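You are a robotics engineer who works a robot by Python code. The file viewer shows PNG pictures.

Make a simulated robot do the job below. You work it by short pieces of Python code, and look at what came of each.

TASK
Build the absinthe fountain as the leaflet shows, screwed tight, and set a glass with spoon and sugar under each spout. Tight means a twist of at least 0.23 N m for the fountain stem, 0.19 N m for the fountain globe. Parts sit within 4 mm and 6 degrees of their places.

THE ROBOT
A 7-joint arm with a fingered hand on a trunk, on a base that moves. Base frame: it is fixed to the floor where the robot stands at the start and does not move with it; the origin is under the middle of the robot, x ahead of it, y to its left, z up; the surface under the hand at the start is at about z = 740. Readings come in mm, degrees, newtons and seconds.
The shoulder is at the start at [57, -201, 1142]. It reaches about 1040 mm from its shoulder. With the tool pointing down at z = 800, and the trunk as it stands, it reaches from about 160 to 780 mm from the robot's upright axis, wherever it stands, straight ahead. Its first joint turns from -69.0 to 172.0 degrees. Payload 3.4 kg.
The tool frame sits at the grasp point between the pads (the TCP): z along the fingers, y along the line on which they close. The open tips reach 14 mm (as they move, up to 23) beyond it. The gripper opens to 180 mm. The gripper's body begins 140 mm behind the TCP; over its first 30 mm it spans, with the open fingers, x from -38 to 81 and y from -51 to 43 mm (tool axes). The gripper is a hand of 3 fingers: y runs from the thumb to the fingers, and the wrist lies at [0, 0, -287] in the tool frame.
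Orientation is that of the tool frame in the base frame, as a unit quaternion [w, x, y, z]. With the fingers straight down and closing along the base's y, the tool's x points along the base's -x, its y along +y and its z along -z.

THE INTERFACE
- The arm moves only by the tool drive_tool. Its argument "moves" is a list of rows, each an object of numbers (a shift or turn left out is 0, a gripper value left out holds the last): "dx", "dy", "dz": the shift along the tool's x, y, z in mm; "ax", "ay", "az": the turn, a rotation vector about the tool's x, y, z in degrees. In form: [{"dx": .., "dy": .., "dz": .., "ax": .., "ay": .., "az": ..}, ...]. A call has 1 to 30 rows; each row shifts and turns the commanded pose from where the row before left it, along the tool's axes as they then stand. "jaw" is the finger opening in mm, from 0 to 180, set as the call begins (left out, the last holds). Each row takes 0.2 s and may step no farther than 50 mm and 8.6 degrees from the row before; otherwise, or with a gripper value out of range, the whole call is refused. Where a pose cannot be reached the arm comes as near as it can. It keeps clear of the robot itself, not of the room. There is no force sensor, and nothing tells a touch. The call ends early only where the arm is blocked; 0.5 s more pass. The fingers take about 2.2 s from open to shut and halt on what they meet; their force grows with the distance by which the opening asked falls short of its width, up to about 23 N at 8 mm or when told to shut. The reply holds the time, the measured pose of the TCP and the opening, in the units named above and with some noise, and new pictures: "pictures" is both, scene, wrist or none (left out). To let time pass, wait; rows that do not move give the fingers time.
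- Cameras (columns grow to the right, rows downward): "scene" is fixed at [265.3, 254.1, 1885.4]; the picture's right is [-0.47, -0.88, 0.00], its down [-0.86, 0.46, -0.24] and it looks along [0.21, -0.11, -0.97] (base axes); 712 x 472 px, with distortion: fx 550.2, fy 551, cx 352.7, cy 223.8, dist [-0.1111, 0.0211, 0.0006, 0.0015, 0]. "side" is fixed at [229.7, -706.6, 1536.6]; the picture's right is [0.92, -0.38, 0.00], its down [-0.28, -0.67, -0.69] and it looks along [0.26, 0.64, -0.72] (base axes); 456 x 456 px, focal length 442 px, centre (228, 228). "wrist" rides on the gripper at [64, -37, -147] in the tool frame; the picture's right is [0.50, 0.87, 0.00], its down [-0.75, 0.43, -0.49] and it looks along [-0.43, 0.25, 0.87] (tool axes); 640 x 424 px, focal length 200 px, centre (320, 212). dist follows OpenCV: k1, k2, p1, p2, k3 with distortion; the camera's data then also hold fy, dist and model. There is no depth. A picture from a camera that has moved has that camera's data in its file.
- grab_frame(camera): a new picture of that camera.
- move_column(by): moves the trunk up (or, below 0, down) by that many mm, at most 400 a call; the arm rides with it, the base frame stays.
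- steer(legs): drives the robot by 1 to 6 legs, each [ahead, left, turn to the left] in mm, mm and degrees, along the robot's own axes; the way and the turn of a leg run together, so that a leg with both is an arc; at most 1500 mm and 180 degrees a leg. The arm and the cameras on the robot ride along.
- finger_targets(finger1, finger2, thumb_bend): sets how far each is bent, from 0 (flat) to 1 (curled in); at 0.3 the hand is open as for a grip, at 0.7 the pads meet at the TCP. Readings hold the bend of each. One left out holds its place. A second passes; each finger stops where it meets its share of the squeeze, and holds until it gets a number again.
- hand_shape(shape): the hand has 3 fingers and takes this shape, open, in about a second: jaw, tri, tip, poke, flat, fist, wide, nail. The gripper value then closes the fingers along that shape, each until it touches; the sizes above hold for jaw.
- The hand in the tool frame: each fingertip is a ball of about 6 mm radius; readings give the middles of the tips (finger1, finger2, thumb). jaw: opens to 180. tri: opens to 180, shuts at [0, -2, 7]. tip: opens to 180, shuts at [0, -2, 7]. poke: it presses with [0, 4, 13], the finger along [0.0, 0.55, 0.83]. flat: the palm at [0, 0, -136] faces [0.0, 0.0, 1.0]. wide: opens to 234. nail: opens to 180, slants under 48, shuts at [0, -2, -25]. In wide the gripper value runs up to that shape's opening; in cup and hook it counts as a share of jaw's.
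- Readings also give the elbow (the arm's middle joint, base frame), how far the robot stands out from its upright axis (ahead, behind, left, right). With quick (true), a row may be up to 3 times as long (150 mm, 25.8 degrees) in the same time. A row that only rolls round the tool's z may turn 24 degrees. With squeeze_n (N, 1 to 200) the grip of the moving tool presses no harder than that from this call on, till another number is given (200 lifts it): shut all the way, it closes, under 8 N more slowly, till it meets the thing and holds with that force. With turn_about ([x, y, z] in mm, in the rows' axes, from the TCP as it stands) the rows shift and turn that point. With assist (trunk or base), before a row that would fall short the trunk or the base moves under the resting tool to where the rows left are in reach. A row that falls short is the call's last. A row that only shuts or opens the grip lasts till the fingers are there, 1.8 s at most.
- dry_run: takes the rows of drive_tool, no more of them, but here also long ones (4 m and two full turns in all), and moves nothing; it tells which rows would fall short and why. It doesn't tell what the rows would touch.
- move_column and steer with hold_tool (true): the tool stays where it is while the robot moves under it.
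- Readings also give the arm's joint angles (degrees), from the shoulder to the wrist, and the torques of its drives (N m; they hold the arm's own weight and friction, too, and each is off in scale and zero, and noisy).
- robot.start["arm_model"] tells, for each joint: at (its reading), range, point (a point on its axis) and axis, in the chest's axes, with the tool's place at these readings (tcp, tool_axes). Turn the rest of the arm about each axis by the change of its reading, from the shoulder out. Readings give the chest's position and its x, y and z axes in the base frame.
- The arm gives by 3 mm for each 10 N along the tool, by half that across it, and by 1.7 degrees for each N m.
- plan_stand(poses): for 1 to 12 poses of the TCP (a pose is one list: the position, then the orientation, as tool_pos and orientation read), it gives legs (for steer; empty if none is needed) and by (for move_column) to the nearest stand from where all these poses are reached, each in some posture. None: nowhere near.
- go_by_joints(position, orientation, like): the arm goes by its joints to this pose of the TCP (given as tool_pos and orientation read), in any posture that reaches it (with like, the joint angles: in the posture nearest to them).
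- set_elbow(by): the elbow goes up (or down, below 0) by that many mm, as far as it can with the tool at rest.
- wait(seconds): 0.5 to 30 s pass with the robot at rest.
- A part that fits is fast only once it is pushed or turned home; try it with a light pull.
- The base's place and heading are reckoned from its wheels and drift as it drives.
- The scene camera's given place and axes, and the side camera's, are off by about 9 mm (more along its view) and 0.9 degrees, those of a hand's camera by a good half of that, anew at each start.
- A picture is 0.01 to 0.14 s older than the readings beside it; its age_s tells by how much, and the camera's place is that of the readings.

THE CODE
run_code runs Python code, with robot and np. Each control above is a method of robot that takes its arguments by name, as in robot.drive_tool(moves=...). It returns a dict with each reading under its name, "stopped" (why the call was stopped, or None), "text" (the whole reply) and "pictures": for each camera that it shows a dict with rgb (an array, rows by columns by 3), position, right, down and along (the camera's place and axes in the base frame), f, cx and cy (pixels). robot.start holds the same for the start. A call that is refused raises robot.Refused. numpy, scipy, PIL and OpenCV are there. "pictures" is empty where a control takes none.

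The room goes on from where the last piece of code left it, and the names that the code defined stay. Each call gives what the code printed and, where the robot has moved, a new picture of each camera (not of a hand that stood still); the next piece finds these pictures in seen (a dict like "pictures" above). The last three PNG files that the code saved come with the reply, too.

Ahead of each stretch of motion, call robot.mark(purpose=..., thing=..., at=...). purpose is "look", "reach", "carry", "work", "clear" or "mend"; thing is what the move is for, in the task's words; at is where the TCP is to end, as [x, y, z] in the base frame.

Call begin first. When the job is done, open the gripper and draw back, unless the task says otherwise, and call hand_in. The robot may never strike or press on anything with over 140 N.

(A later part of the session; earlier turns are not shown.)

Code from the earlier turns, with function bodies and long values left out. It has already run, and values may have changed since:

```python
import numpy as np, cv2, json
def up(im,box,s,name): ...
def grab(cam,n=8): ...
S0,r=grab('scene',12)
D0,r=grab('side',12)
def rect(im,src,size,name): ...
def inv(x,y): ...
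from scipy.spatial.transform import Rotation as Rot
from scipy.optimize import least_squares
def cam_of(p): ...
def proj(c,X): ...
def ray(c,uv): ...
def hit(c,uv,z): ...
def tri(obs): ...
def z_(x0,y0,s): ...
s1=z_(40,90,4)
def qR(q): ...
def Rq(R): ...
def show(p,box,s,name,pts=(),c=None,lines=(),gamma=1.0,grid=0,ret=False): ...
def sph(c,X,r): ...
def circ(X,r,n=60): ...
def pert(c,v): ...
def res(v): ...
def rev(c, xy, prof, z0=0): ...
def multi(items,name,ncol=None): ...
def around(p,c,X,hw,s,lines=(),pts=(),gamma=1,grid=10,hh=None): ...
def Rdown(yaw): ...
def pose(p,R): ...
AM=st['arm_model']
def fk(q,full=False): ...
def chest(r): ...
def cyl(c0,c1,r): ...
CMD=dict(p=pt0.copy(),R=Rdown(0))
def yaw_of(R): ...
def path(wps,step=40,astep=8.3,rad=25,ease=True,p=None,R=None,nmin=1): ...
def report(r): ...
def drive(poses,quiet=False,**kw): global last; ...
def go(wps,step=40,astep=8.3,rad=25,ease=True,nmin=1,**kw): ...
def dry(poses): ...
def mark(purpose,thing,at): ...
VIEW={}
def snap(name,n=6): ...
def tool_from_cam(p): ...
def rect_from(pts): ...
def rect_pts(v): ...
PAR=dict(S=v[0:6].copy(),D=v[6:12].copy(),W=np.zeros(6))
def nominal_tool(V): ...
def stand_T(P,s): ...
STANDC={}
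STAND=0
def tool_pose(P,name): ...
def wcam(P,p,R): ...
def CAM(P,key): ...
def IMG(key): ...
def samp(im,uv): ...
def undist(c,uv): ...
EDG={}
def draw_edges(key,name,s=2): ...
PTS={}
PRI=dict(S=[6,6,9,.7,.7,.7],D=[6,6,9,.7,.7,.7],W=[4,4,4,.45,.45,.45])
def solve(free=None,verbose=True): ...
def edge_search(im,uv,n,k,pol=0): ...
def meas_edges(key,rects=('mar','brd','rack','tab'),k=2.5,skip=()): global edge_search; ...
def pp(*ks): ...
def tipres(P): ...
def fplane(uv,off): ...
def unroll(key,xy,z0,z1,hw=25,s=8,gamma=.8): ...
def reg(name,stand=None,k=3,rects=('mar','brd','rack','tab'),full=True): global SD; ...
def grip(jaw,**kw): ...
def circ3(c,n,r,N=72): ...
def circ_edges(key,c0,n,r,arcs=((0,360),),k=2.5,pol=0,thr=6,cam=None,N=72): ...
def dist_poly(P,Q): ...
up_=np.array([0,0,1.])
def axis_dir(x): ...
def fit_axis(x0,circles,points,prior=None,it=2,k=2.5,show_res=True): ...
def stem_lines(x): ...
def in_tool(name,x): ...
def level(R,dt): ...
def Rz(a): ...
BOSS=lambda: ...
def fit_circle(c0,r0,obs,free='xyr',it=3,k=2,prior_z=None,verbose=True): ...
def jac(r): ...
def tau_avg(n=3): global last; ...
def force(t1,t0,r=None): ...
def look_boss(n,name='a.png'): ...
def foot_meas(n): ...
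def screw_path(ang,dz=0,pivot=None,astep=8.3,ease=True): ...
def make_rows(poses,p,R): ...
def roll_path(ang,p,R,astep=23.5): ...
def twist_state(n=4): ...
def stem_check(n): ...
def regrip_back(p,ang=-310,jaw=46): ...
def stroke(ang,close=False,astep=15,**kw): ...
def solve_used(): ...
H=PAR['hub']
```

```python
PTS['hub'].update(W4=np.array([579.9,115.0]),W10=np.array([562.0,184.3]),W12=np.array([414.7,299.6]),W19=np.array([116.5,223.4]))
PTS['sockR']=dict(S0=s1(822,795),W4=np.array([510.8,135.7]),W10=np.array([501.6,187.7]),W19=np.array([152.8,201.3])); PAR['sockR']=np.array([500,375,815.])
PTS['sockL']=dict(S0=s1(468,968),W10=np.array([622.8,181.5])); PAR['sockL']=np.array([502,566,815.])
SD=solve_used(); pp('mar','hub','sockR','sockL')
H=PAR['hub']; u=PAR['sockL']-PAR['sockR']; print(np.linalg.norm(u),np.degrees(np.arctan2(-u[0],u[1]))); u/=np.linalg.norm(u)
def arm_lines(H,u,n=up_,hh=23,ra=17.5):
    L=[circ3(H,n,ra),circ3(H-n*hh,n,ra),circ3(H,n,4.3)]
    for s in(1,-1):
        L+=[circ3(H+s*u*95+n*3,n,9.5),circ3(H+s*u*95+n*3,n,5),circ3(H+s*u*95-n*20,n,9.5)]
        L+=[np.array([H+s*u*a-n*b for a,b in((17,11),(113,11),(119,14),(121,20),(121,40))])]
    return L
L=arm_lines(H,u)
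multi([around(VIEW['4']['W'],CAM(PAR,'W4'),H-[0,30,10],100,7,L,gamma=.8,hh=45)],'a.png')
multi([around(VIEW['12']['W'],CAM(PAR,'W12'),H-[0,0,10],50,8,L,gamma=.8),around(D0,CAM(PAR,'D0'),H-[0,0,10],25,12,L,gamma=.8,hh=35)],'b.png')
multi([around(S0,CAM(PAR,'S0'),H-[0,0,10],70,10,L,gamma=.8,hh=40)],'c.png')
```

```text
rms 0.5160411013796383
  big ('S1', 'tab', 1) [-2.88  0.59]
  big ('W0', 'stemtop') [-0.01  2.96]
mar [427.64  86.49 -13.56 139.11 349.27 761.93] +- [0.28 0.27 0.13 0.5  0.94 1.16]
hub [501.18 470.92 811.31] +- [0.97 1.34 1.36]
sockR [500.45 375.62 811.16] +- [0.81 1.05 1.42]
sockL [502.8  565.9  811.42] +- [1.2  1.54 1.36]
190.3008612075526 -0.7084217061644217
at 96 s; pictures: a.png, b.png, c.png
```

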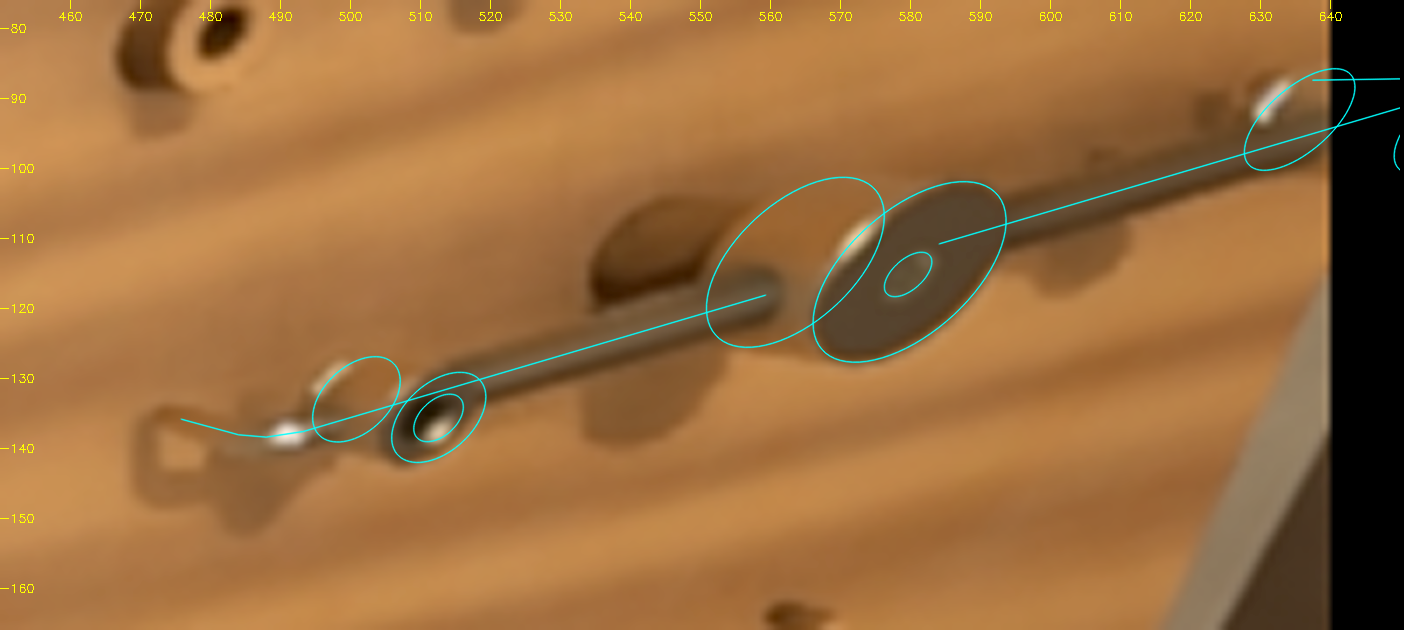

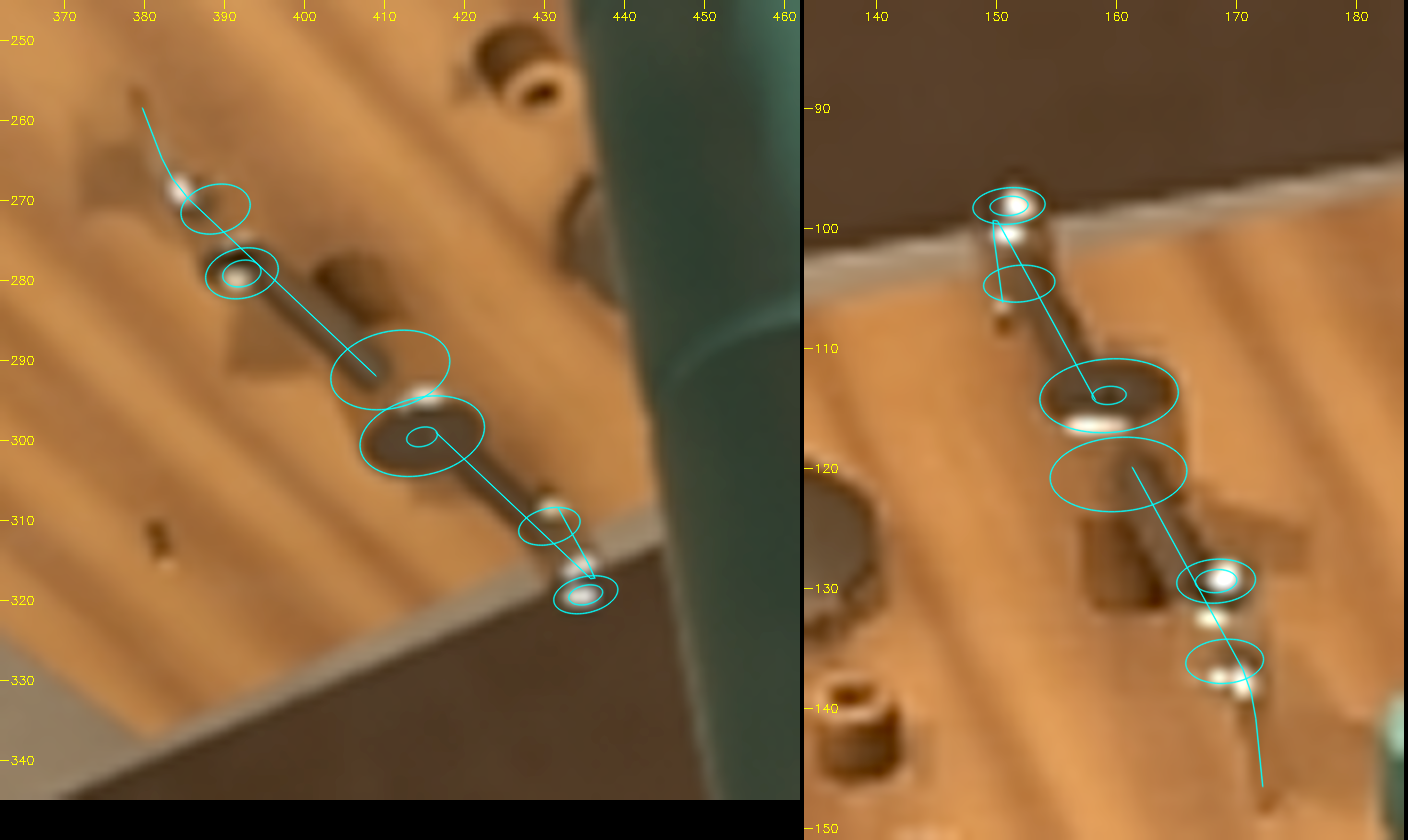

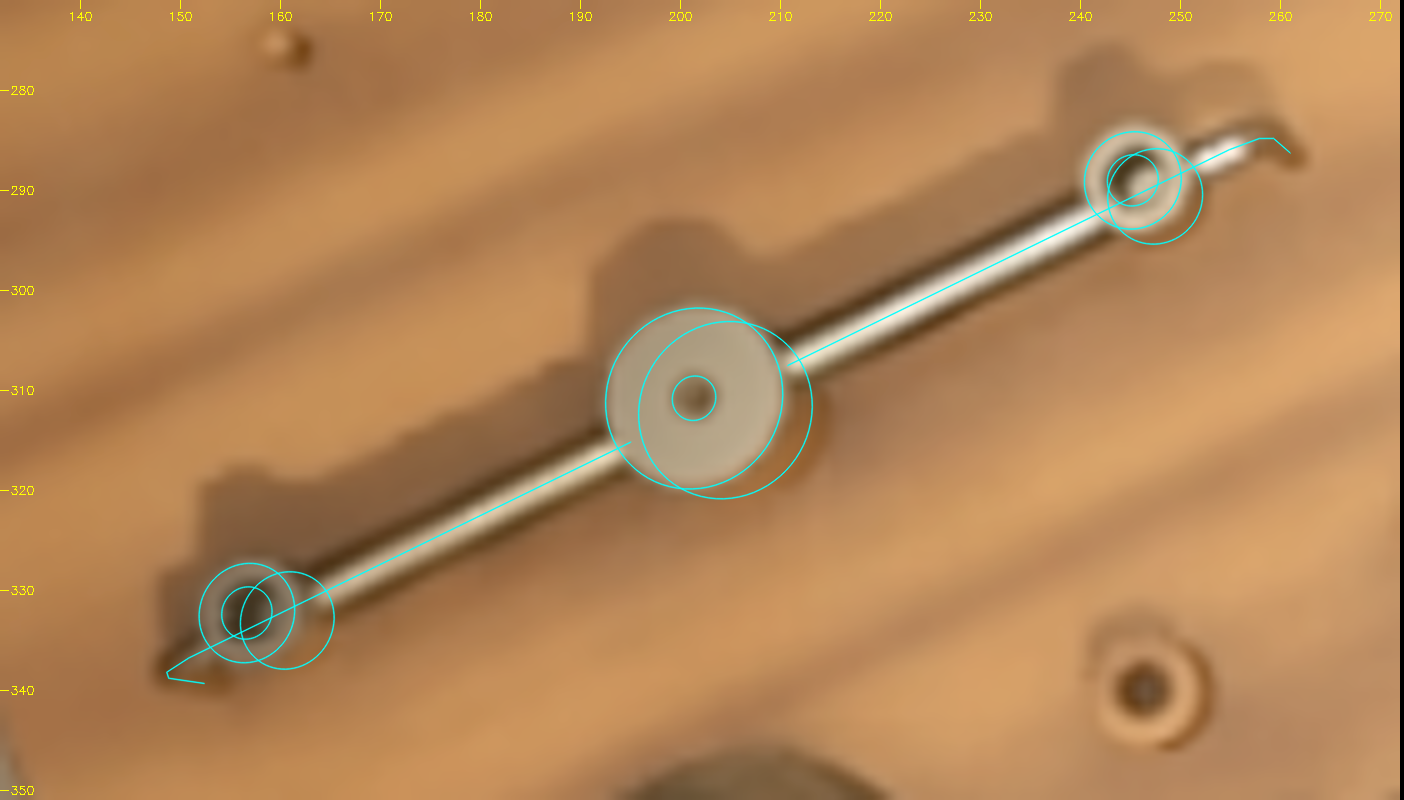

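```python
RNG=np.array(AM['range']); A_=np.array(AM['axis']); A_/=np.linalg.norm(A_,axis=1)[:,None]; P_=np.array(AM['point']); AT=np.array(AM['at'])
K_=[np.array([[0,-a[2],a[1]],[a[2],0,-a[0]],[-a[1],a[0],0]]) for a in A_]
def fk(q,full=False):
    R=np.eye(3); t=np.zeros(3); pts=[]; axs=[]; th=np.radians(np.array(q)-AT)
    for i in range(7):
        pts.append(R@P_[i]+t); axs.append(R@A_[i])
        Ri=np.eye(3)+np.sin(th[i])*K_[i]+(1-np.cos(th[i]))*K_[i]@K_[i]
        t=R@(P_[i]-Ri@P_[i])+t; R=R@Ri
    P=R@np.array(AM['tcp'])+t; Rr=R@np.array(AM['tool_axes']).T
    return (P,Rr,np.array(pts),np.array(axs)) if full else (P,Rr)
def chest_at(stand,h):
    tilt=max(0,7.4-.055*h); x=41.5*tilt/7.4; R=Rz(stand[2]); return R@np.array([x,0,1143+h])+[stand[0],stand[1],0],R@Rot.from_euler('y',tilt,degrees=True).as_matrix()
QREF=np.array([105,15,-80,90,-80,95,0.])
def ik(p,R,stand,h,q0=QREF,freeroll=True,ch=None):
    cp,cR=ch or chest_at(stand,h); p=cR.T@(np.array(p)-cp); R=cR.T@R
    def res(q):
        P,Rr=fk(q); e=(Rr[:,2]-R[:,2]) if freeroll else (Rr-R).ravel()
        return np.r_[(P-p),e*300,(q-QREF)*np.array([1,1,1,.3,1,1,.1])*.01]
    s=least_squares(res,np.clip(q0,RNG[:,0]+4,RNG[:,1]-4),bounds=(RNG[:,0]+3,RNG[:,1]-3),max_nfev=40)
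    P,Rr,pts,_=fk(s.x,True); return s.x,np.linalg.norm(s.fun[:-7]),pts@cR.T+cp
T=dict(hub=(501,471,812),hubP=(427,86,1060),tapF=(746,354,780),tapN=(363,409,780),tapPL=(450,179,1025),tapPR=(405,-6,1025),globe=(885,432,890),globeUp=(860,420,1000),globeP=(427,86,1150),globeH=(427,86,1190),lid=(401,516,805),lidP=(427,86,1230))
for stand in [(150,430,0),(130,400,15),(170,500,0)]:
  for h in (0,150,280):
    print(stand,h)
    for k,p in T.items():
        q,e,pts=ik(p,Rdown(0),stand,h); print('   %8s'%k,np.round(q[:6]),'err %.0f'%e,'elbow',np.round(pts[3]))
```

```text
rr 63 elbow [ 264. -132. 1252.]
     globeH [ 167.   73. -118.  117.  -54.  112.] err 80 elbow [ 270. -125. 1271.]
        lid [ 93.   7. -95. 124. -97.  88.] err 0 elbow [ 591.  215. 1111.]
       lidP [ 167.   70. -116.  113.  -51.  112.] err 98 elbow [ 274. -119. 1286.]
(150, 430, 0) 150
        hub [  76.   20. -104.  104. -107.   75.] err 0 elbow [ 525.  129. 1200.]
       hubP [ 97.  95. -88. 131. -84.  98.] err 0 elbow [ 167. -153. 1297.]
       tapF [ 73.  23. -97.  62. -97.  71.] err 0 elbow [ 515.  110. 1188.]
       tapN [  72.   25. -114.  125. -122.   75.] err 0 elbow [ 507.   99. 1173.]
      tapPL [ 93.  77. -90. 133. -87.  91.] err 0 elbow [ 281. -135. 1302.]
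      tapPR [ 95. 108. -91. 125. -89.  94.] err 0 elbow [  76. -142. 1286.]
      globe [  78.   -9.  -21.    6. -161.   83.] err 8 elbow [ 542.  305. 1244.]
    globeUp [ 90.   4. -91.  28. -89.  89.] err 0 elbow [ 551.  241. 1292.]
     globeP [105.  90. -80. 127. -74. 110.] err 0 elbow [ 194. -152. 1309.]
     globeH [ 163.   86. -134.  124.  -70.  112.] err 0 elbow [ 200. -149. 1334.]
        lid [  75.   10. -108.  111. -112.   76.] err 0 elbow [ 535.  199. 1187.]
       lidP [ 167.   81. -135.  120.  -65.  112.] err 8 elbow [ 206. -143. 1370.]
(150, 430, 0) 280
        hub [  63.   17. -107.   91. -118.   67.] err 0 elbow [ 499.  147. 1249.]
       hubP [  86.   94. -100.  130.  -99.   79.] err 0 elbow [ 172. -153. 1419.]
       tapF [  60.   15.  -92.   42. -103.   63.] err 0 elbow [ 496.  164. 1237.]
       tapN [  61.   22. -119.  109. -133.   66.] err 0 elbow [ 478.  112. 1232.]
      tapPL [  82.   75. -102.  130. -104.   77.] err 0 elbow [ 295. -130. 1401.]
      tapPR [  83.  105. -104.  122.  -99.   72.] err 0 elbow [  97. -147. 1425.]
      globe [  68.   -8.  -23.    6. -161.   70.] err 31 elbow [ 528.  301. 1309.]
    globeUp [ 79.  -1. -92.  19. -91.  79.] err 0 elbow [ 543.  270. 1353.]
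     globeP [ 94.  95. -92. 132. -88.  92.] err 0 elbow [ 162. -153. 1424.]
     globeH [ 97.  95. -88. 131. -84.  98.] err 0 elbow [ 167. -153. 1427.]
        lid [  63.    8. -115.   97. -122.   68.] err 0 elbow [ 505.  208. 1241.]
       lidP [101.  93. -84. 130. -79. 103.] err 0 elbow [ 176. -153. 1431.]
(130, 400, 15) 0
        hub [ 93.  34. -92. 121. -95.  88.] err 0 elbow [ 610.  132. 1116.]
       hubP [ 83. 113. -41. 131. -60. 112.] err 0 elbow [ 209. -156. 1199.]
       tapF [ 91.  48. -91.  88. -94.  84.] err 0 elbow [ 575.   44. 1109.]
       tapN [ 141.   -4. -140.  141.  -92.   25.] err 7 elbow [ 506.  349. 1388.]
      tapPL [121.  89. -80. 137. -63. 112.] err 0 elbow [ 369. -137. 1166.]
      tapPR [ 95. 129. -59. 127. -70. 112.] err 0 elbow [ 106. -138. 1169.]
      globe [100.  24. -89.  46. -90.  93.] err 0 elbow [ 620.  193. 1159.]
    globeUp [108.  27. -87.  51. -87. 102.] err 0 elbow [ 612.  175. 1211.]
     globeP [ 167.   79. -116.  131.  -51.  112.] err 123 elbow [ 379. -122. 1234.]
     globeH [ 167.   77. -112.  127.  -48.  112.] err 137 elbow [ 381. -117. 1248.]
        lid [ 93.  18. -94. 125. -97.  88.] err 0 elbow [ 621.  235. 1110.]
       lidP [ 167.   75. -109.  123.  -45.  112.] err 153 elbow [ 382. -113. 1260.]
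(130, 400, 15) 150
        hub [  76.   31. -104.  107. -107.   74.] err 0 elbow [ 564.  137. 1207.]
       hubP [100. 111. -87. 137. -83. 101.] err 0 elbow [ 190. -172. 1279.]
       tapF [ 73.  38. -97.  69. -96.  69.] err 0 elbow [ 548.   88. 1198.]
       tapN [  72.   31. -113.  126. -122.   74.] err 0 elbow [ 555.  129. 1180.]
      tapPL [ 94.  91. -91. 139. -87.  92.] err 0 elbow [ 318. -152. 1297.]
      tapPR [ 97. 127. -90. 131. -89.  97.] err 0 elbow [  83. -155. 1270.]
      globe [ 81.  12. -91.  19. -90.  81.] err 0 elbow [ 573.  268. 1234.]
    globeUp [ 90.  22. -91.  40. -89.  89.] err 0 elbow [ 582.  197. 1292.]
     globeP [ 99. 105. -70. 132. -72. 112.] err 0 elbow [ 224. -171. 1295.]
     globeH [ 78. 105. -47. 129. -66. 112.] err 0 elbow [ 223. -169. 1332.]
        lid [  75.   19. -107.  112. -111.   75.] err 0 elbow [ 568.  217. 1193.]
       lidP [ 167.   82. -135.  127.  -63.  112.] err 77 elbow [ 331. -141. 1365.]
(130, 400, 15) 280
        hub [  66.   26. -108.   93. -116.   64.] err 0 elbow [ 545.  159. 1269.]
       hubP [  85.  110. -101.  136. -100.   78.] err 0 elbow [ 194. -172. 1428.]
       tapF [ 62.  29. -97.  50. -97.  58.] err 0 elbow [ 535.  137. 1256.]
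       tapN [  61.   28. -118.  110. -133.   64.] err 0 elbow [ 528.  142. 1240.]
      tapPL [  82.   88. -103.  136. -106.   75.] err 0 elbow [ 338. -145. 1411.]
      tapPR [  82.  122. -106.  128. -101.   70.] err 0 elbow [ 111. -162. 1440.]
      globe [  68.    4.  -18.    6. -161.   72.] err 15 elbow [ 555.  295. 1307.]
    globeUp [ 80.  19. -92.  34. -91.  79.] err 0 elbow [ 576.  216. 1356.]
     globeP [ 95. 112. -92. 138. -89.  94.] err 0 elbow [ 181. -172. 1414.]
     globeH [100. 111. -87. 137. -83. 101.] err 0 elbow [ 190. -172. 1409.]
        lid [  64.   16. -113.   98. -121.   66.] err 0 elbow [ 540.  227. 1250.]
       lidP [104. 108. -83. 135. -78. 107.] err 0 elbow [ 206. -172. 1407.]
(170, 500, 0) 0
        hub [ 93.  33. -93. 128. -96.  88.] err 0 elbow [ 566.  120. 1115.]
       hubP [ 77. 109. -39. 123. -66. 112.] err 0 elbow [ 139.  -68. 1202.]
       tapF [ 91.  42. -92.  89. -95.  84.] err 0 elbow [ 533.   71. 1107.]
       tapN [ 134.    2. -141.  141.  -90.   32.] err 42 elbow [ 549.  311. 1354.]
      tapPL [ 167.   89. -128.  132.  -67.  112.] err 3 elbow [ 257.  -81. 1167.]
      tapPR [ 92. 117. -60. 115. -76. 112.] err 0 elbow [  80.  -53. 1172.]
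      globe [100.  18. -89.  50. -89.  93.] err 0 elbow [ 602.  215. 1159.]
    globeUp [108.  21. -86.  54. -86. 102.] err 0 elbow [ 591.  197. 1213.]
     globeP [ 167.   79. -124.  118.  -62.  112.] err 126 elbow [ 277.  -70. 1228.]
     globeH [ 167.   77. -121.  115.  -59.  112.] err 141 elbow [ 281.  -66. 1242.]
        lid [ 92.  17. -95. 135. -98.  88.] err 0 elbow [ 603.  222. 1107.]
       lidP [ 167.   76. -118.  112.  -57.  112.] err 157 elbow [ 283.  -62. 1253.]
(170, 500, 0) 150
        hub [  76.   31. -106.  114. -110.   74.] err 0 elbow [ 519.  130. 1205.]
       hubP [ 98. 105. -88. 127. -85.  99.] err 0 elbow [ 115.  -76. 1286.]
       tapF [ 73.  33. -98.  70. -98.  70.] err 0 elbow [ 510.  119. 1194.]
       tapN [  72.   37. -117.  133. -127.   75.] err 0 elbow [ 489.   94. 1181.]
      tapPL [ 94.  91. -91. 133. -88.  92.] err 0 elbow [ 208.  -82. 1296.]
      tapPR [ 95. 115. -91. 118. -90.  95.] err 0 elbow [  54.  -59. 1282.]
      globe [ 81.   8. -92.  27. -91.  81.] err 0 elbow [ 566.  282. 1235.]
    globeUp [ 90.  17. -91.  45. -89.  89.] err 0 elbow [ 563.  222. 1293.]
     globeP [ 99. 101. -74. 123. -77. 112.] err 0 elbow [ 144.  -81. 1297.]
     globeH [ 70. 101. -43. 120. -72. 112.] err 0 elbow [ 144.  -78. 1335.]
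        lid [  75.   20. -110.  122. -116.   77.] err 0 elbow [ 542.  202. 1188.]
       lidP [ 167.   81. -140.  115.  -70.  112.] err 69 elbow [ 227.  -74. 1367.]
(170, 500, 0) 280
        hub [  65.   27. -111.  100. -120.   64.] err 0 elbow [ 506.  155. 1267.]
       hubP [  86.  105. -100.  126.  -97.   78.] err 0 elbow [ 119.  -77. 1424.]
       tapF [ 62.  25. -98.  52. -99.  59.] err 0 elbow [ 504.  168. 1253.]
       tapN [  61.   33. -122.  116. -138.   64.] err 0 elbow [ 473.  117. 1245.]
      tapPL [  82.   88. -103.  130. -103.   75.] err 0 elbow [ 227.  -81. 1413.]
      tapPR [  85.  112. -105.  115.  -96.   72.] err 0 elbow [  73.  -66. 1427.]
      globe [  67.   -4.  -21.    7. -161.   73.] err 7 elbow [ 551.  339. 1306.]
    globeUp [ 80.  14. -93.  39. -92.  79.] err 0 elbow [ 560.  239. 1357.]
     globeP [ 95. 106. -92. 128. -89.  93.] err 0 elbow [ 109.  -75. 1418.]
     globeH [ 98. 105. -88. 127. -85.  99.] err 0 elbow [ 115.  -76. 1416.]
        lid [  63.   18. -117.  107. -127.   68.] err 0 elbow [ 515.  212. 1244.]
       lidP [102. 104. -84. 125. -82. 106.] err 0 elbow [ 127.  -78. 1416.]
at 96 s; pictures: none, as the robot has not moved
```

```python
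def rebase(r):
    global last
    last=r; pc,Rc=tool_from_cam(robot.grab_frame(camera='wrist')['pictures']['wrist'])
    CMD['p']=(np.array(r['tool_pos'])+pc)/2; CMD['R']=Rc; report(r); print('   base',r['robot x, y, heading'],'chest',r['chest position'],'elbow',r['elbow'],'travel',r['trunk travel left (down, up)'],'yaw %.1f'%yaw_of(Rc),'tilt',Rc[:2,2]*57.3)
c=CAM(PAR,'S0'); print('wheel',[hit(c,np.array(u),60) for u in((372,362),(385,390),(405,358),(482,308),(458,330))])
mark('clear','fountain stem',(428,86,1055))
grip(62); rebase(robot.move_column(by=85))
```

```text
wheel [array([260.29, 198.22,  60.  ]), array([163.61, 202.3 ,  60.  ]), array([222.37,  97.95,  60.  ]), array([ 245.75, -204.4 ,   60.  ]), array([220.56, -98.28,  60.  ])]
t 97.8 pos [427.0, 87.5, 970.1] err [-1.3  1.9  1.1] rot [0.   0.   0.01] gap 61.9 stop None
   q [119.3, 14.5, -96.6, 99.2, -69.6, 86.0, 76.7] tau [17.4, 1.52, 7.76, -3.17, 0.84, 0.09, -0.15]
   [[32.1, 18.4, 7.4], [-31.8, 18.2, 6.6], [0.3, -37.5, 7.1]] [0.56, 0.56, 0.56]
t 99.5 pos [428.4, 86.9, 1054.2] err [0.46 0.65 0.6 ] rot [ 0.05 -0.08 -0.05] gap 62.4 stop None
   q [107.7, 14.4, -89.8, 95.1, -75.5, 92.7, 75.0] tau [18.44, 1.95, 7.77, -2.58, 0.99, 0.18, 0.01]
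   base [-0.6, 2.4, 0.0] chest [18.9, -3.1, 1221.7] elbow [403.4, -266.5, 1318.5] travel [-329.0, 213.0] yaw 96.0 tilt [-0.08 -0.05]
at 99 s; pictures: scene, wrist, side
```

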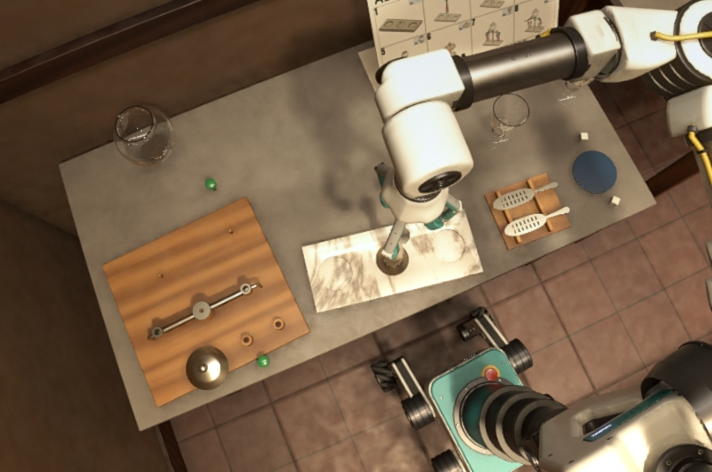

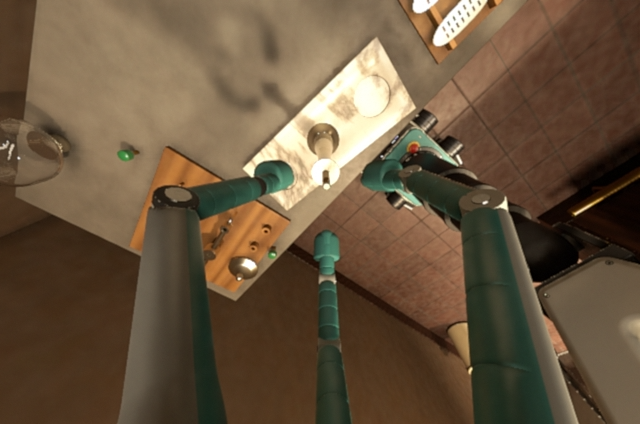

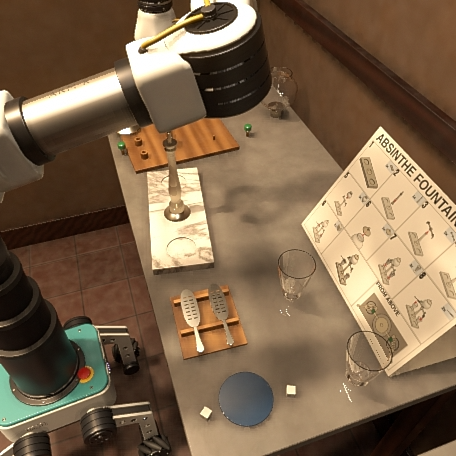

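```python
V=reg('21',full=False)
mark('reach','spout arm',(518,375,1054))
r=robot.steer(legs=[[90,286,0]]); rebase(r); print(r['text'])
def new_stand(r):
    global STAND
    STAND+=1; b=r['robot x, y, heading']; STANDC[STAND]=np.array([b[0],b[1],0]); PAR['stand%d'%STAND]=PAR.get('stand%d'%(STAND-1),np.zeros(3)).copy(); PRI['stand%d'%STAND]=[25,25,2.5]
new_stand(r); V=snap('22'); V['stand']=STAND
c=CAM(PAR,'W22'); show(V['W'],(0,0,640,424),2,'a.png',(),c,[np.r_[rect_pts(PAR[k]),rect_pts(PAR[k])[:1]] for k in('mar','brd','rack')]+arm_lines(H,u))
```

```text
rms 0.5123836180889059
  big ('S1', 'tab', 1) [-2.88  0.59]
  big ('W0', 'stemtop') [-0.01  2.96]
21 edges [('mar', 0), ('mar', 1), ('mar', 2), ('mar', 3), ('brd', 0), ('brd', 1), ('brd', 2), ('brd', 3), ('rack', 0), ('rack', 3), ('tab', 0), ('tab', 2), ('tab', 3)]
 tool [ 428.19   86.46 1053.57] cam-read [ 427.47   85.61 1053.  ] cmd [ 427.94   86.25 1053.6 ] tilt [-0.1  -0.07]
t 102.1 pos [514.3, 373.9, 1054.4] err [-0.17 -0.14 -0.13] rot [-0.06  0.02 -0.22] gap 62.4 stop None
   q [107.8, 14.4, -89.8, 95.1, -75.5, 92.7, 75.0] tau [18.61, 1.65, 7.96, -2.32, 0.8, 0.18, -0.04]
   base [88.8, 286.3, 0.1] chest [106.4, 283.0, 1222.4] elbow [490.1, 22.6, 1321.2] travel [-329.0, 214.0] yaw 96.2 tilt [0.02 0.06]
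clock: 102.1
tool_pos: [514.3, 373.9, 1054.4]
orientation: [0.0, 0.743, -0.669, 0.0]
finger_gap: 62.4
shape: jaw
bend: [0.56, 0.56, 0.56]
fingertips: [[32.1, 18.4, 7.4], [-31.8, 18.2, 6.6], [0.3, -37.5, 7.1]]
joint angles: [107.8, 14.4, -89.8, 95.1, -75.5, 92.7, 75.0]
joint torques: [18.61, 1.65, 7.96, -2.32, 0.8, 0.18, -0.04]
elbow: [490.1, 22.6, 1321.2]
trunk travel left (down, up): [-329.0, 214.0]
robot x, y, heading: [88.8, 286.3, 0.1]
stands out: [536.0, 260.0, 244.0, 328.0]
chest position: [106.4, 283.0, 1222.4]
chest axes: [[0.9986, 0.0014, -0.0531], [-0.0013, 1.0, 0.002], [0.0531, -0.002, 0.9986]]
at 102 s; pictures: scene, wrist, side, a.png
```

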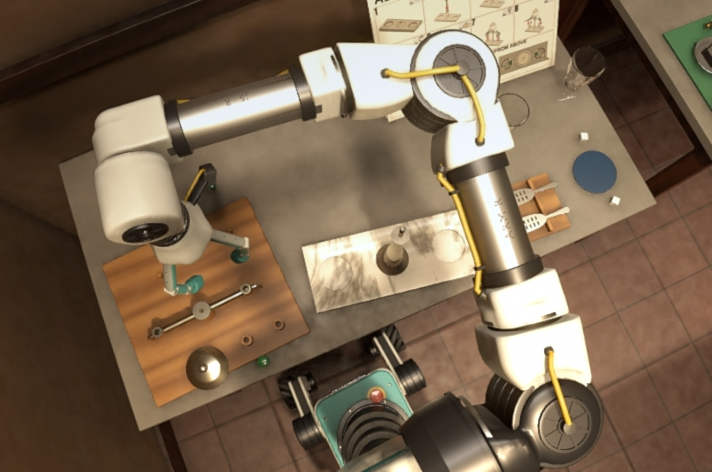

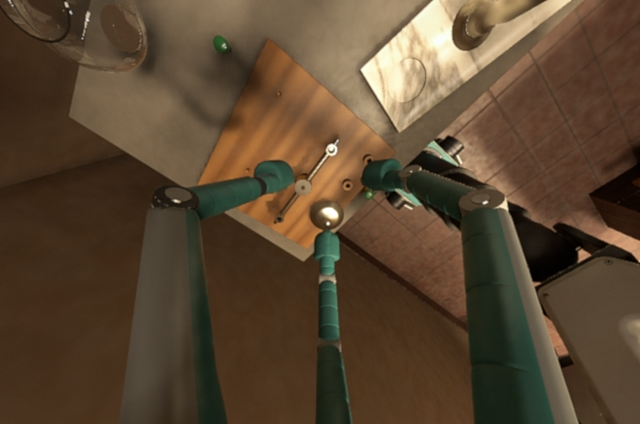

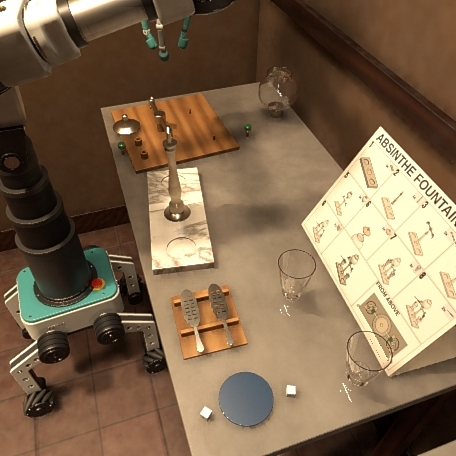

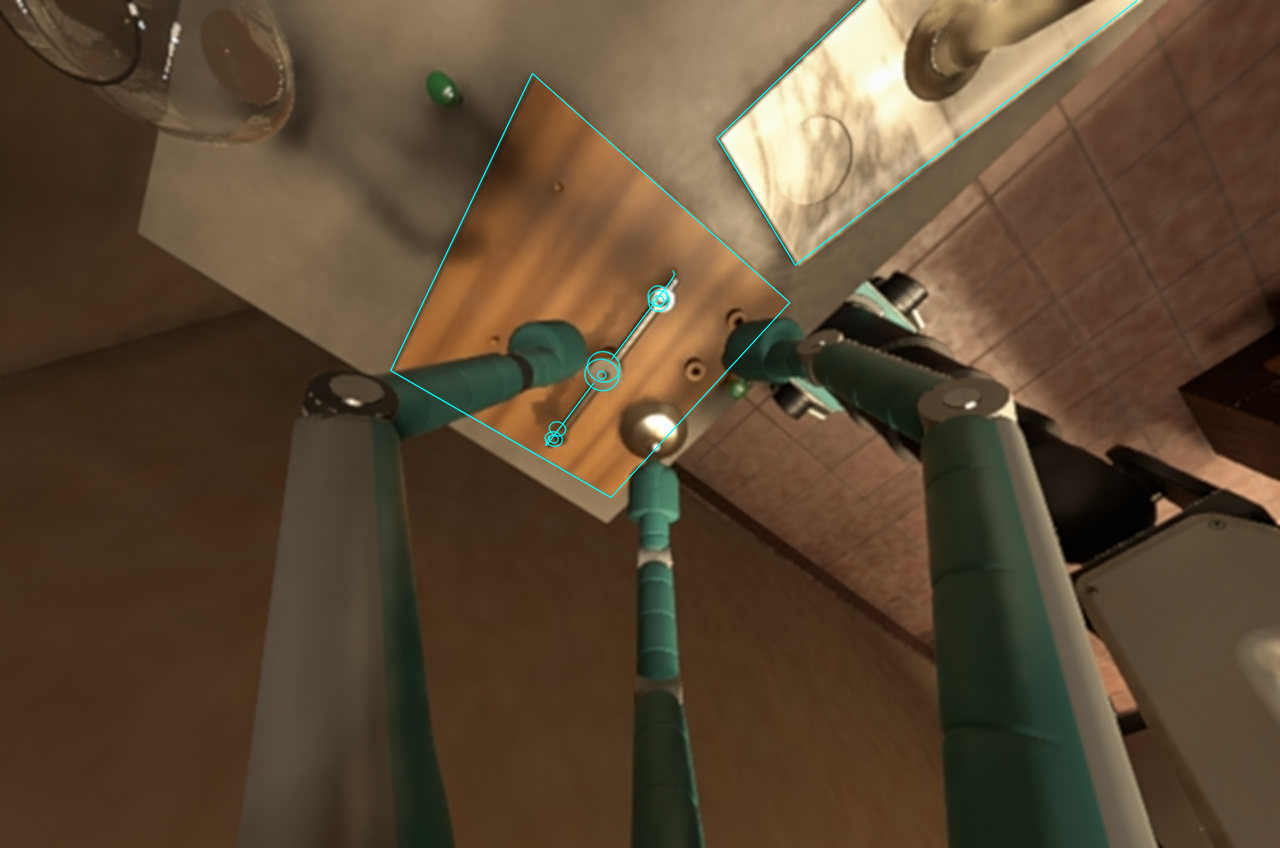

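```python
def register(name,k=4,rects=('mar','brd','rack','tab'),skip=()):
    global SD
    fr=['v'+name,'stand%s'%VIEW[name]['stand']]+['v'+n for n,V in VIEW.items() if V.get('stand')==VIEW[name]['stand'] and any(kk=='W'+n for kk,_,_ in EDG) and n!=name and VIEW[name]['stand']>0]
    PAR.setdefault('v'+name,np.zeros(6)); PRI['v'+name]=[.8,.8,.6,.1,.1,.1]
    for kk in (k,2,1.3):
        meas_edges('W'+name,rects,k=kk,skip=skip); SD=solve(fr,verbose=False)
    p,R=tool_pose(PAR,name); print(name,'edges',[rn+str(e) for (kk,rn,e) in EDG if kk=='W'+name],'stand',PAR.get('stand%s'%VIEW[name]['stand']),'dv',PAR['v'+name])
    print(' tool',p,'cmd(world)',to_world(VIEW[name]['cmd']['p']),'tilt',R[:2,2]*57.3,'yaw %.1f'%yaw_of(R))
def reg(name,**kw):
    V=snap(name); V['stand']=STAND; register(name,**kw); return V
def to_world(p): R,t=stand_T(PAR,STAND); return R@np.array(p,float)+t
def to_cmd(p): R,t=stand_T(PAR,STAND); return R.T@(np.array(p,float)-t)
def Rcmd(Rw): return stand_T(PAR,STAND)[0].T@Rw
register('22')
H=PAR['hub']; pG=to_cmd([H[0],H[1],811.3]); RG=Rcmd(Rdown(89.3))
mark('reach','spout arm',pG)
r=go([(pG+[0,0,70],RG),(pG,None)],step=40,rad=40,jaw=58)
V=reg('23'); show(V['W'],(180,50,480,350),4,'a.png',(),CAM(PAR,'W23'),arm_lines(H,u,hh=24),gamma=.8,grid=20)
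```

```text
22 edges ['mar0', 'mar2', 'mar3', 'brd0', 'brd1', 'brd2', 'brd3', 'tab0', 'tab2', 'tab3'] stand [ 3.62  2.45 -0.08] dv [ 0.    0.    0.2  -0.04  0.07 -0.  ]
 tool [ 518.21  375.93 1054.73] cmd(world) [ 518.2   375.92 1054.53] tilt [-0.05  0.02] yaw 96.1
t 104.3 pos [497.4, 469.6, 811.4] err [0.09 0.59 0.1 ] rot [-0.16  0.    0.22] gap 57.7 stop None
   q [89.2, -1.4, -104.0, 84.0, -92.4, 75.9, 86.6] tau [17.4, 0.95, 7.78, -0.2, 0.68, 0.02, 0.08]
23 edges ['brd0', 'brd1', 'brd2', 'brd3', 'tab0', 'tab3'] stand [3.47 2.62 0.01] dv [-0.19  0.59  0.22  0.03  0.07  0.07]
 tool [501.04 472.28 812.02] cmd(world) [500.75 471.7  811.3 ] tilt [-0.05 -0.05] yaw 89.6
at 104 s; pictures: scene, wrist, side, a.png
```

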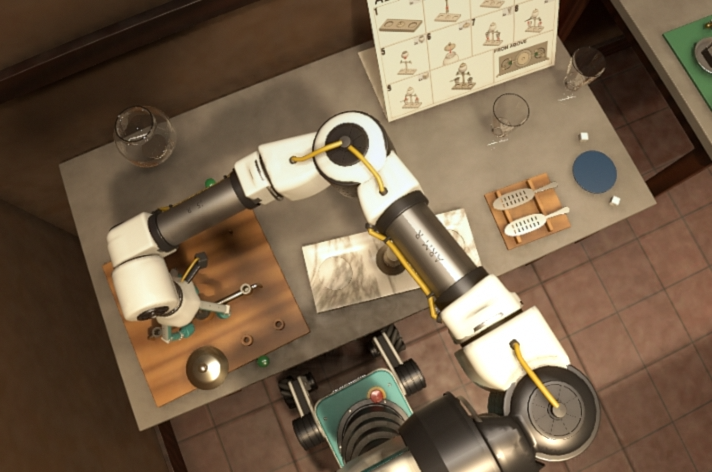

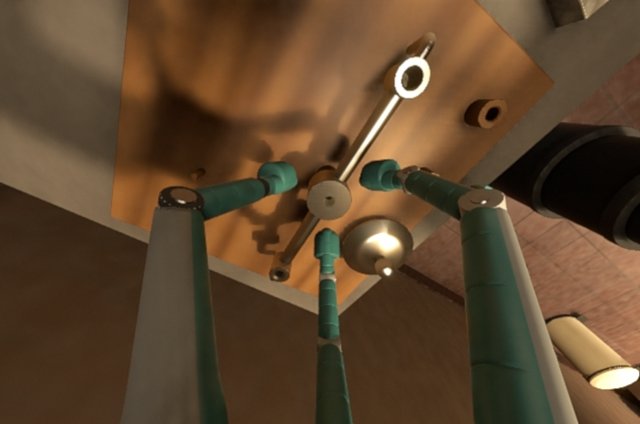

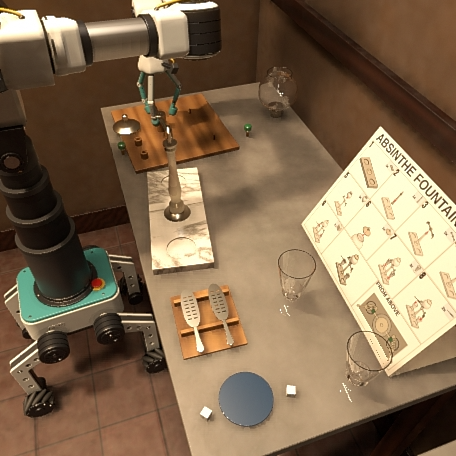

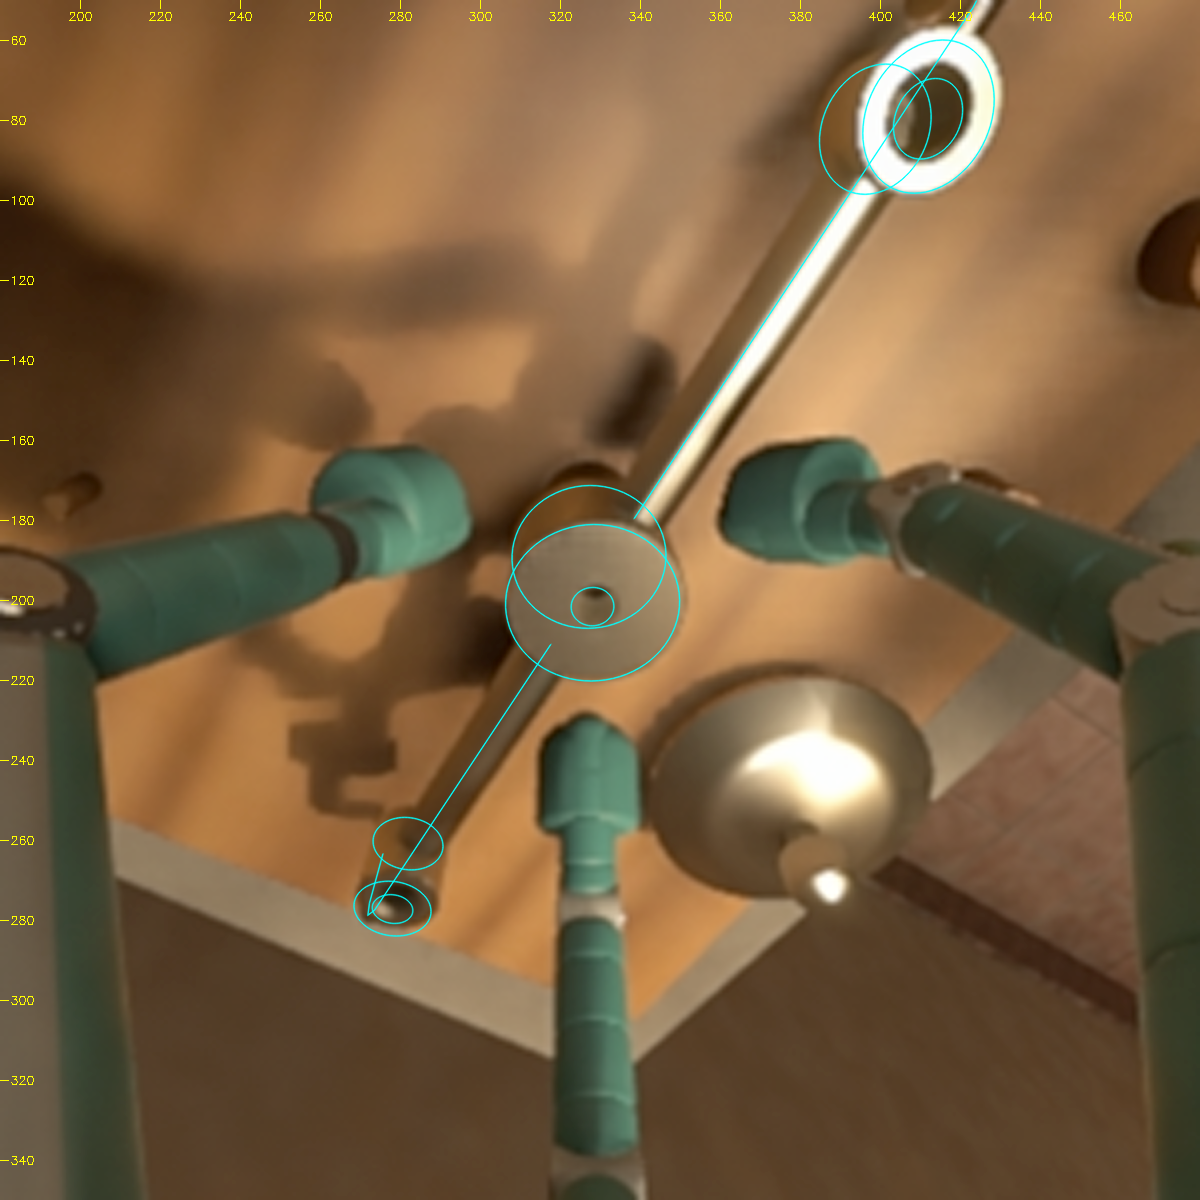

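```python
def body_R(x): # x: pos(3), tiltx, tilty, yaw
    d=axis_dir(x); ax=np.cross(up_,d); s=np.linalg.norm(ax); return Rot.from_rotvec(ax/max(s,1e-12)*np.arctan2(s,d[2])).as_matrix()@Rz(x[5])
def fit_body(x0,circles,prior,k=2.5,it=3,verbose=True,cams=None,pts=()):
    """circles: (key, local centre, r, arcs, pol)"""
    x=np.array(x0,float); x0=x.copy(); Cs=cams or {c[0]:CAM(PAR,c[0]) for c in list(circles)+list(pts)}
    for i in range(it):
        R=body_R(x); E=[circ_edges(c[0],x[:3]+R@np.array(c[1]),R[:,2],c[2],c[3],k=k if i==0 else 1.2,pol=c[4],cam=Cs[c[0]],N=48) for c in circles]
        def res(y,sep=False):
            R=body_R(y); r=[dist_poly(e,proj(Cs[c[0]],circ3(y[:3]+R@np.array(c[1]),R[:,2],c[2])))/.4 if len(e) else np.zeros(0) for c,e in zip(circles,E)]
            r+=[(proj(Cs[k_],y[:3]+R@np.array(o))[0]-uv)/.3 for k_,o,uv in pts]
            r.append((y-x0)/np.array(prior)); return r if sep else np.concatenate(r)
        s=least_squares(res,x,loss='soft_l1'); x=s.x
    if verbose: print('fit',x,'sd',np.sqrt(np.diag(np.linalg.pinv(s.jac.T@s.jac))),[(len(r),round(float(np.mean(r))*.4,2),round(float(np.std(r))*.4,2)) for r in res(x,True)[:-1] if len(r)])
    return x
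k='W23'
hb=fit_circle([500.6,470.3,811.3],17.5,[(k,[(60,280)],0),('S0',[(0,360)],0),('W4',[(10,150)],0),('W10',[(10,150)],0)],'xyzr')
so=fit_circle([500,375,812],10,[(k,[(130,440)],-1),('S0',[(0,360)],0),('W10',[(40,200)],0),('W4',[(40,200)],0)],'xyzr')
si=fit_circle(so[:3],5.5,[(k,[(0,360)],1)],'xyr')
so2=fit_circle([502,565.5,so[2]],10,[(k,[(0,200)],0)],'xyr')
multi([show(V['W'],(380,30,450,110),8,None,ret=True,grid=10),show(V['W'],(300,160,360,230),8,None,ret=True,grid=10,gamma=.7),show(V['W'],(260,245,300,295),10,None,ret=True,grid=10,gamma=.7)],'a.png')
```

```text
[501.22 470.42 811.86  17.55] sd [0.06 0.08 0.11 0.04] [(42, 0.03, 0.34), (72, 0.01, 0.27), (27, -0.02, 0.13), (26, 0.1, 0.23)]
[499.98 375.01 812.88  10.33] sd [0.04 0.04 0.09 0.02] [(60, 0.02, 0.15), (39, -0.04, 0.37), (27, 0.04, 0.37), (29, -0.15, 0.28)]
[499.92 375.01 812.88   6.32] sd [0.03 0.02 0.02] [(72, -0.0, 0.13)]
[502.27 564.02 812.88  10.24] sd [0.07 0.14 0.08] [(40, 0.09, 0.37)]
at 104 s; pictures: a.png
```

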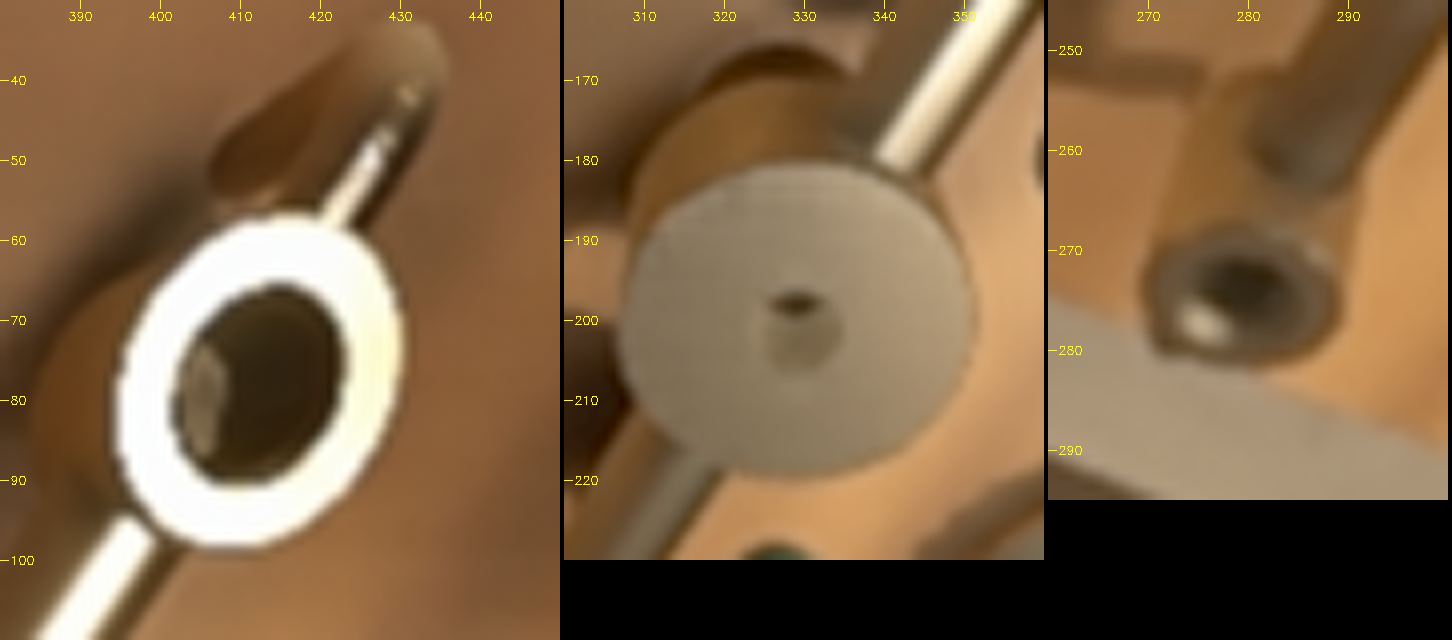

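```python
p=CMD['p']+[.1,-1.8,0]
r=drive([(p,CMD['R']),(p,CMD['R'])],jaw=0); print(r['fingertips'])
V=reg('24')
def armC(k,hubarcs=((60,280),)): return [(k,(0,0,0),17.5,hubarcs,0),(k,(0,-95,1),10.3,[(130,440)],0),(k,(0,-95,1),6.3,[(0,360)],0),(k,(0,95,1),10.2,[(0,200)],0)]
xa0=fit_body([501.2,470.4,811.9,0,0,-.7],armC('W23'),[3,3,3,3,3,3])
xa=fit_body(xa0,armC('W24',((250,290),(0,60),(120,180))),[3,3,3,3,3,3],k=4)
def arm_draw(x):
    R=body_R(x); return arm_lines(x[:3],R[:,1],R[:,2],hh=24)
show(V['W'],(230,20,470,300),4,'a.png',(),CAM(PAR,'W24'),arm_draw(xa),gamma=.8,grid=20)
```

```text
t 105.3 pos [497.7, 468.2, 812.3] err [0.29 0.99 1.  ] rot [ 0.   -0.    0.22] gap 33.1 stop None
   q [89.3, -1.1, -104.0, 84.3, -92.5, 75.9, 86.6] tau [19.25, 0.32, 7.76, -0.2, 0.97, 0.21, 0.01]
[[20.8, 11.4, 7.0], [-20.4, 11.3, 6.9], [-0.3, -22.4, 6.7]]
24 edges ['brd0', 'brd1', 'brd2', 'brd3', 'tab0', 'tab3'] stand [3.48 2.99 0.  ] dv [ 0.05  0.43  0.35  0.02 -0.02 -0.01]
 tool [501.48 470.43 812.26] cmd(world) [500.89 470.21 811.3 ] tilt [-0.03  0.  ] yaw 89.6
fit [501.15 470.3  812.01  -0.35   0.56  -0.54] sd [0.06 0.07 0.11 0.66 0.11 0.05] [(28, 0.18, 0.31), (39, -0.06, 0.13), (48, -0.03, 0.12), (27, 0.05, 0.35)]
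fit [501.15 470.26 811.88   0.64   0.45  -0.52] sd [0.07 0.08 0.14 0.78 0.12 0.06] [(23, 0.53, 0.39), (39, -0.0, 0.17), (48, -0.05, 0.14), (26, 0.01, 0.39)]
at 105 s; pictures: scene, wrist, side, a.png
```

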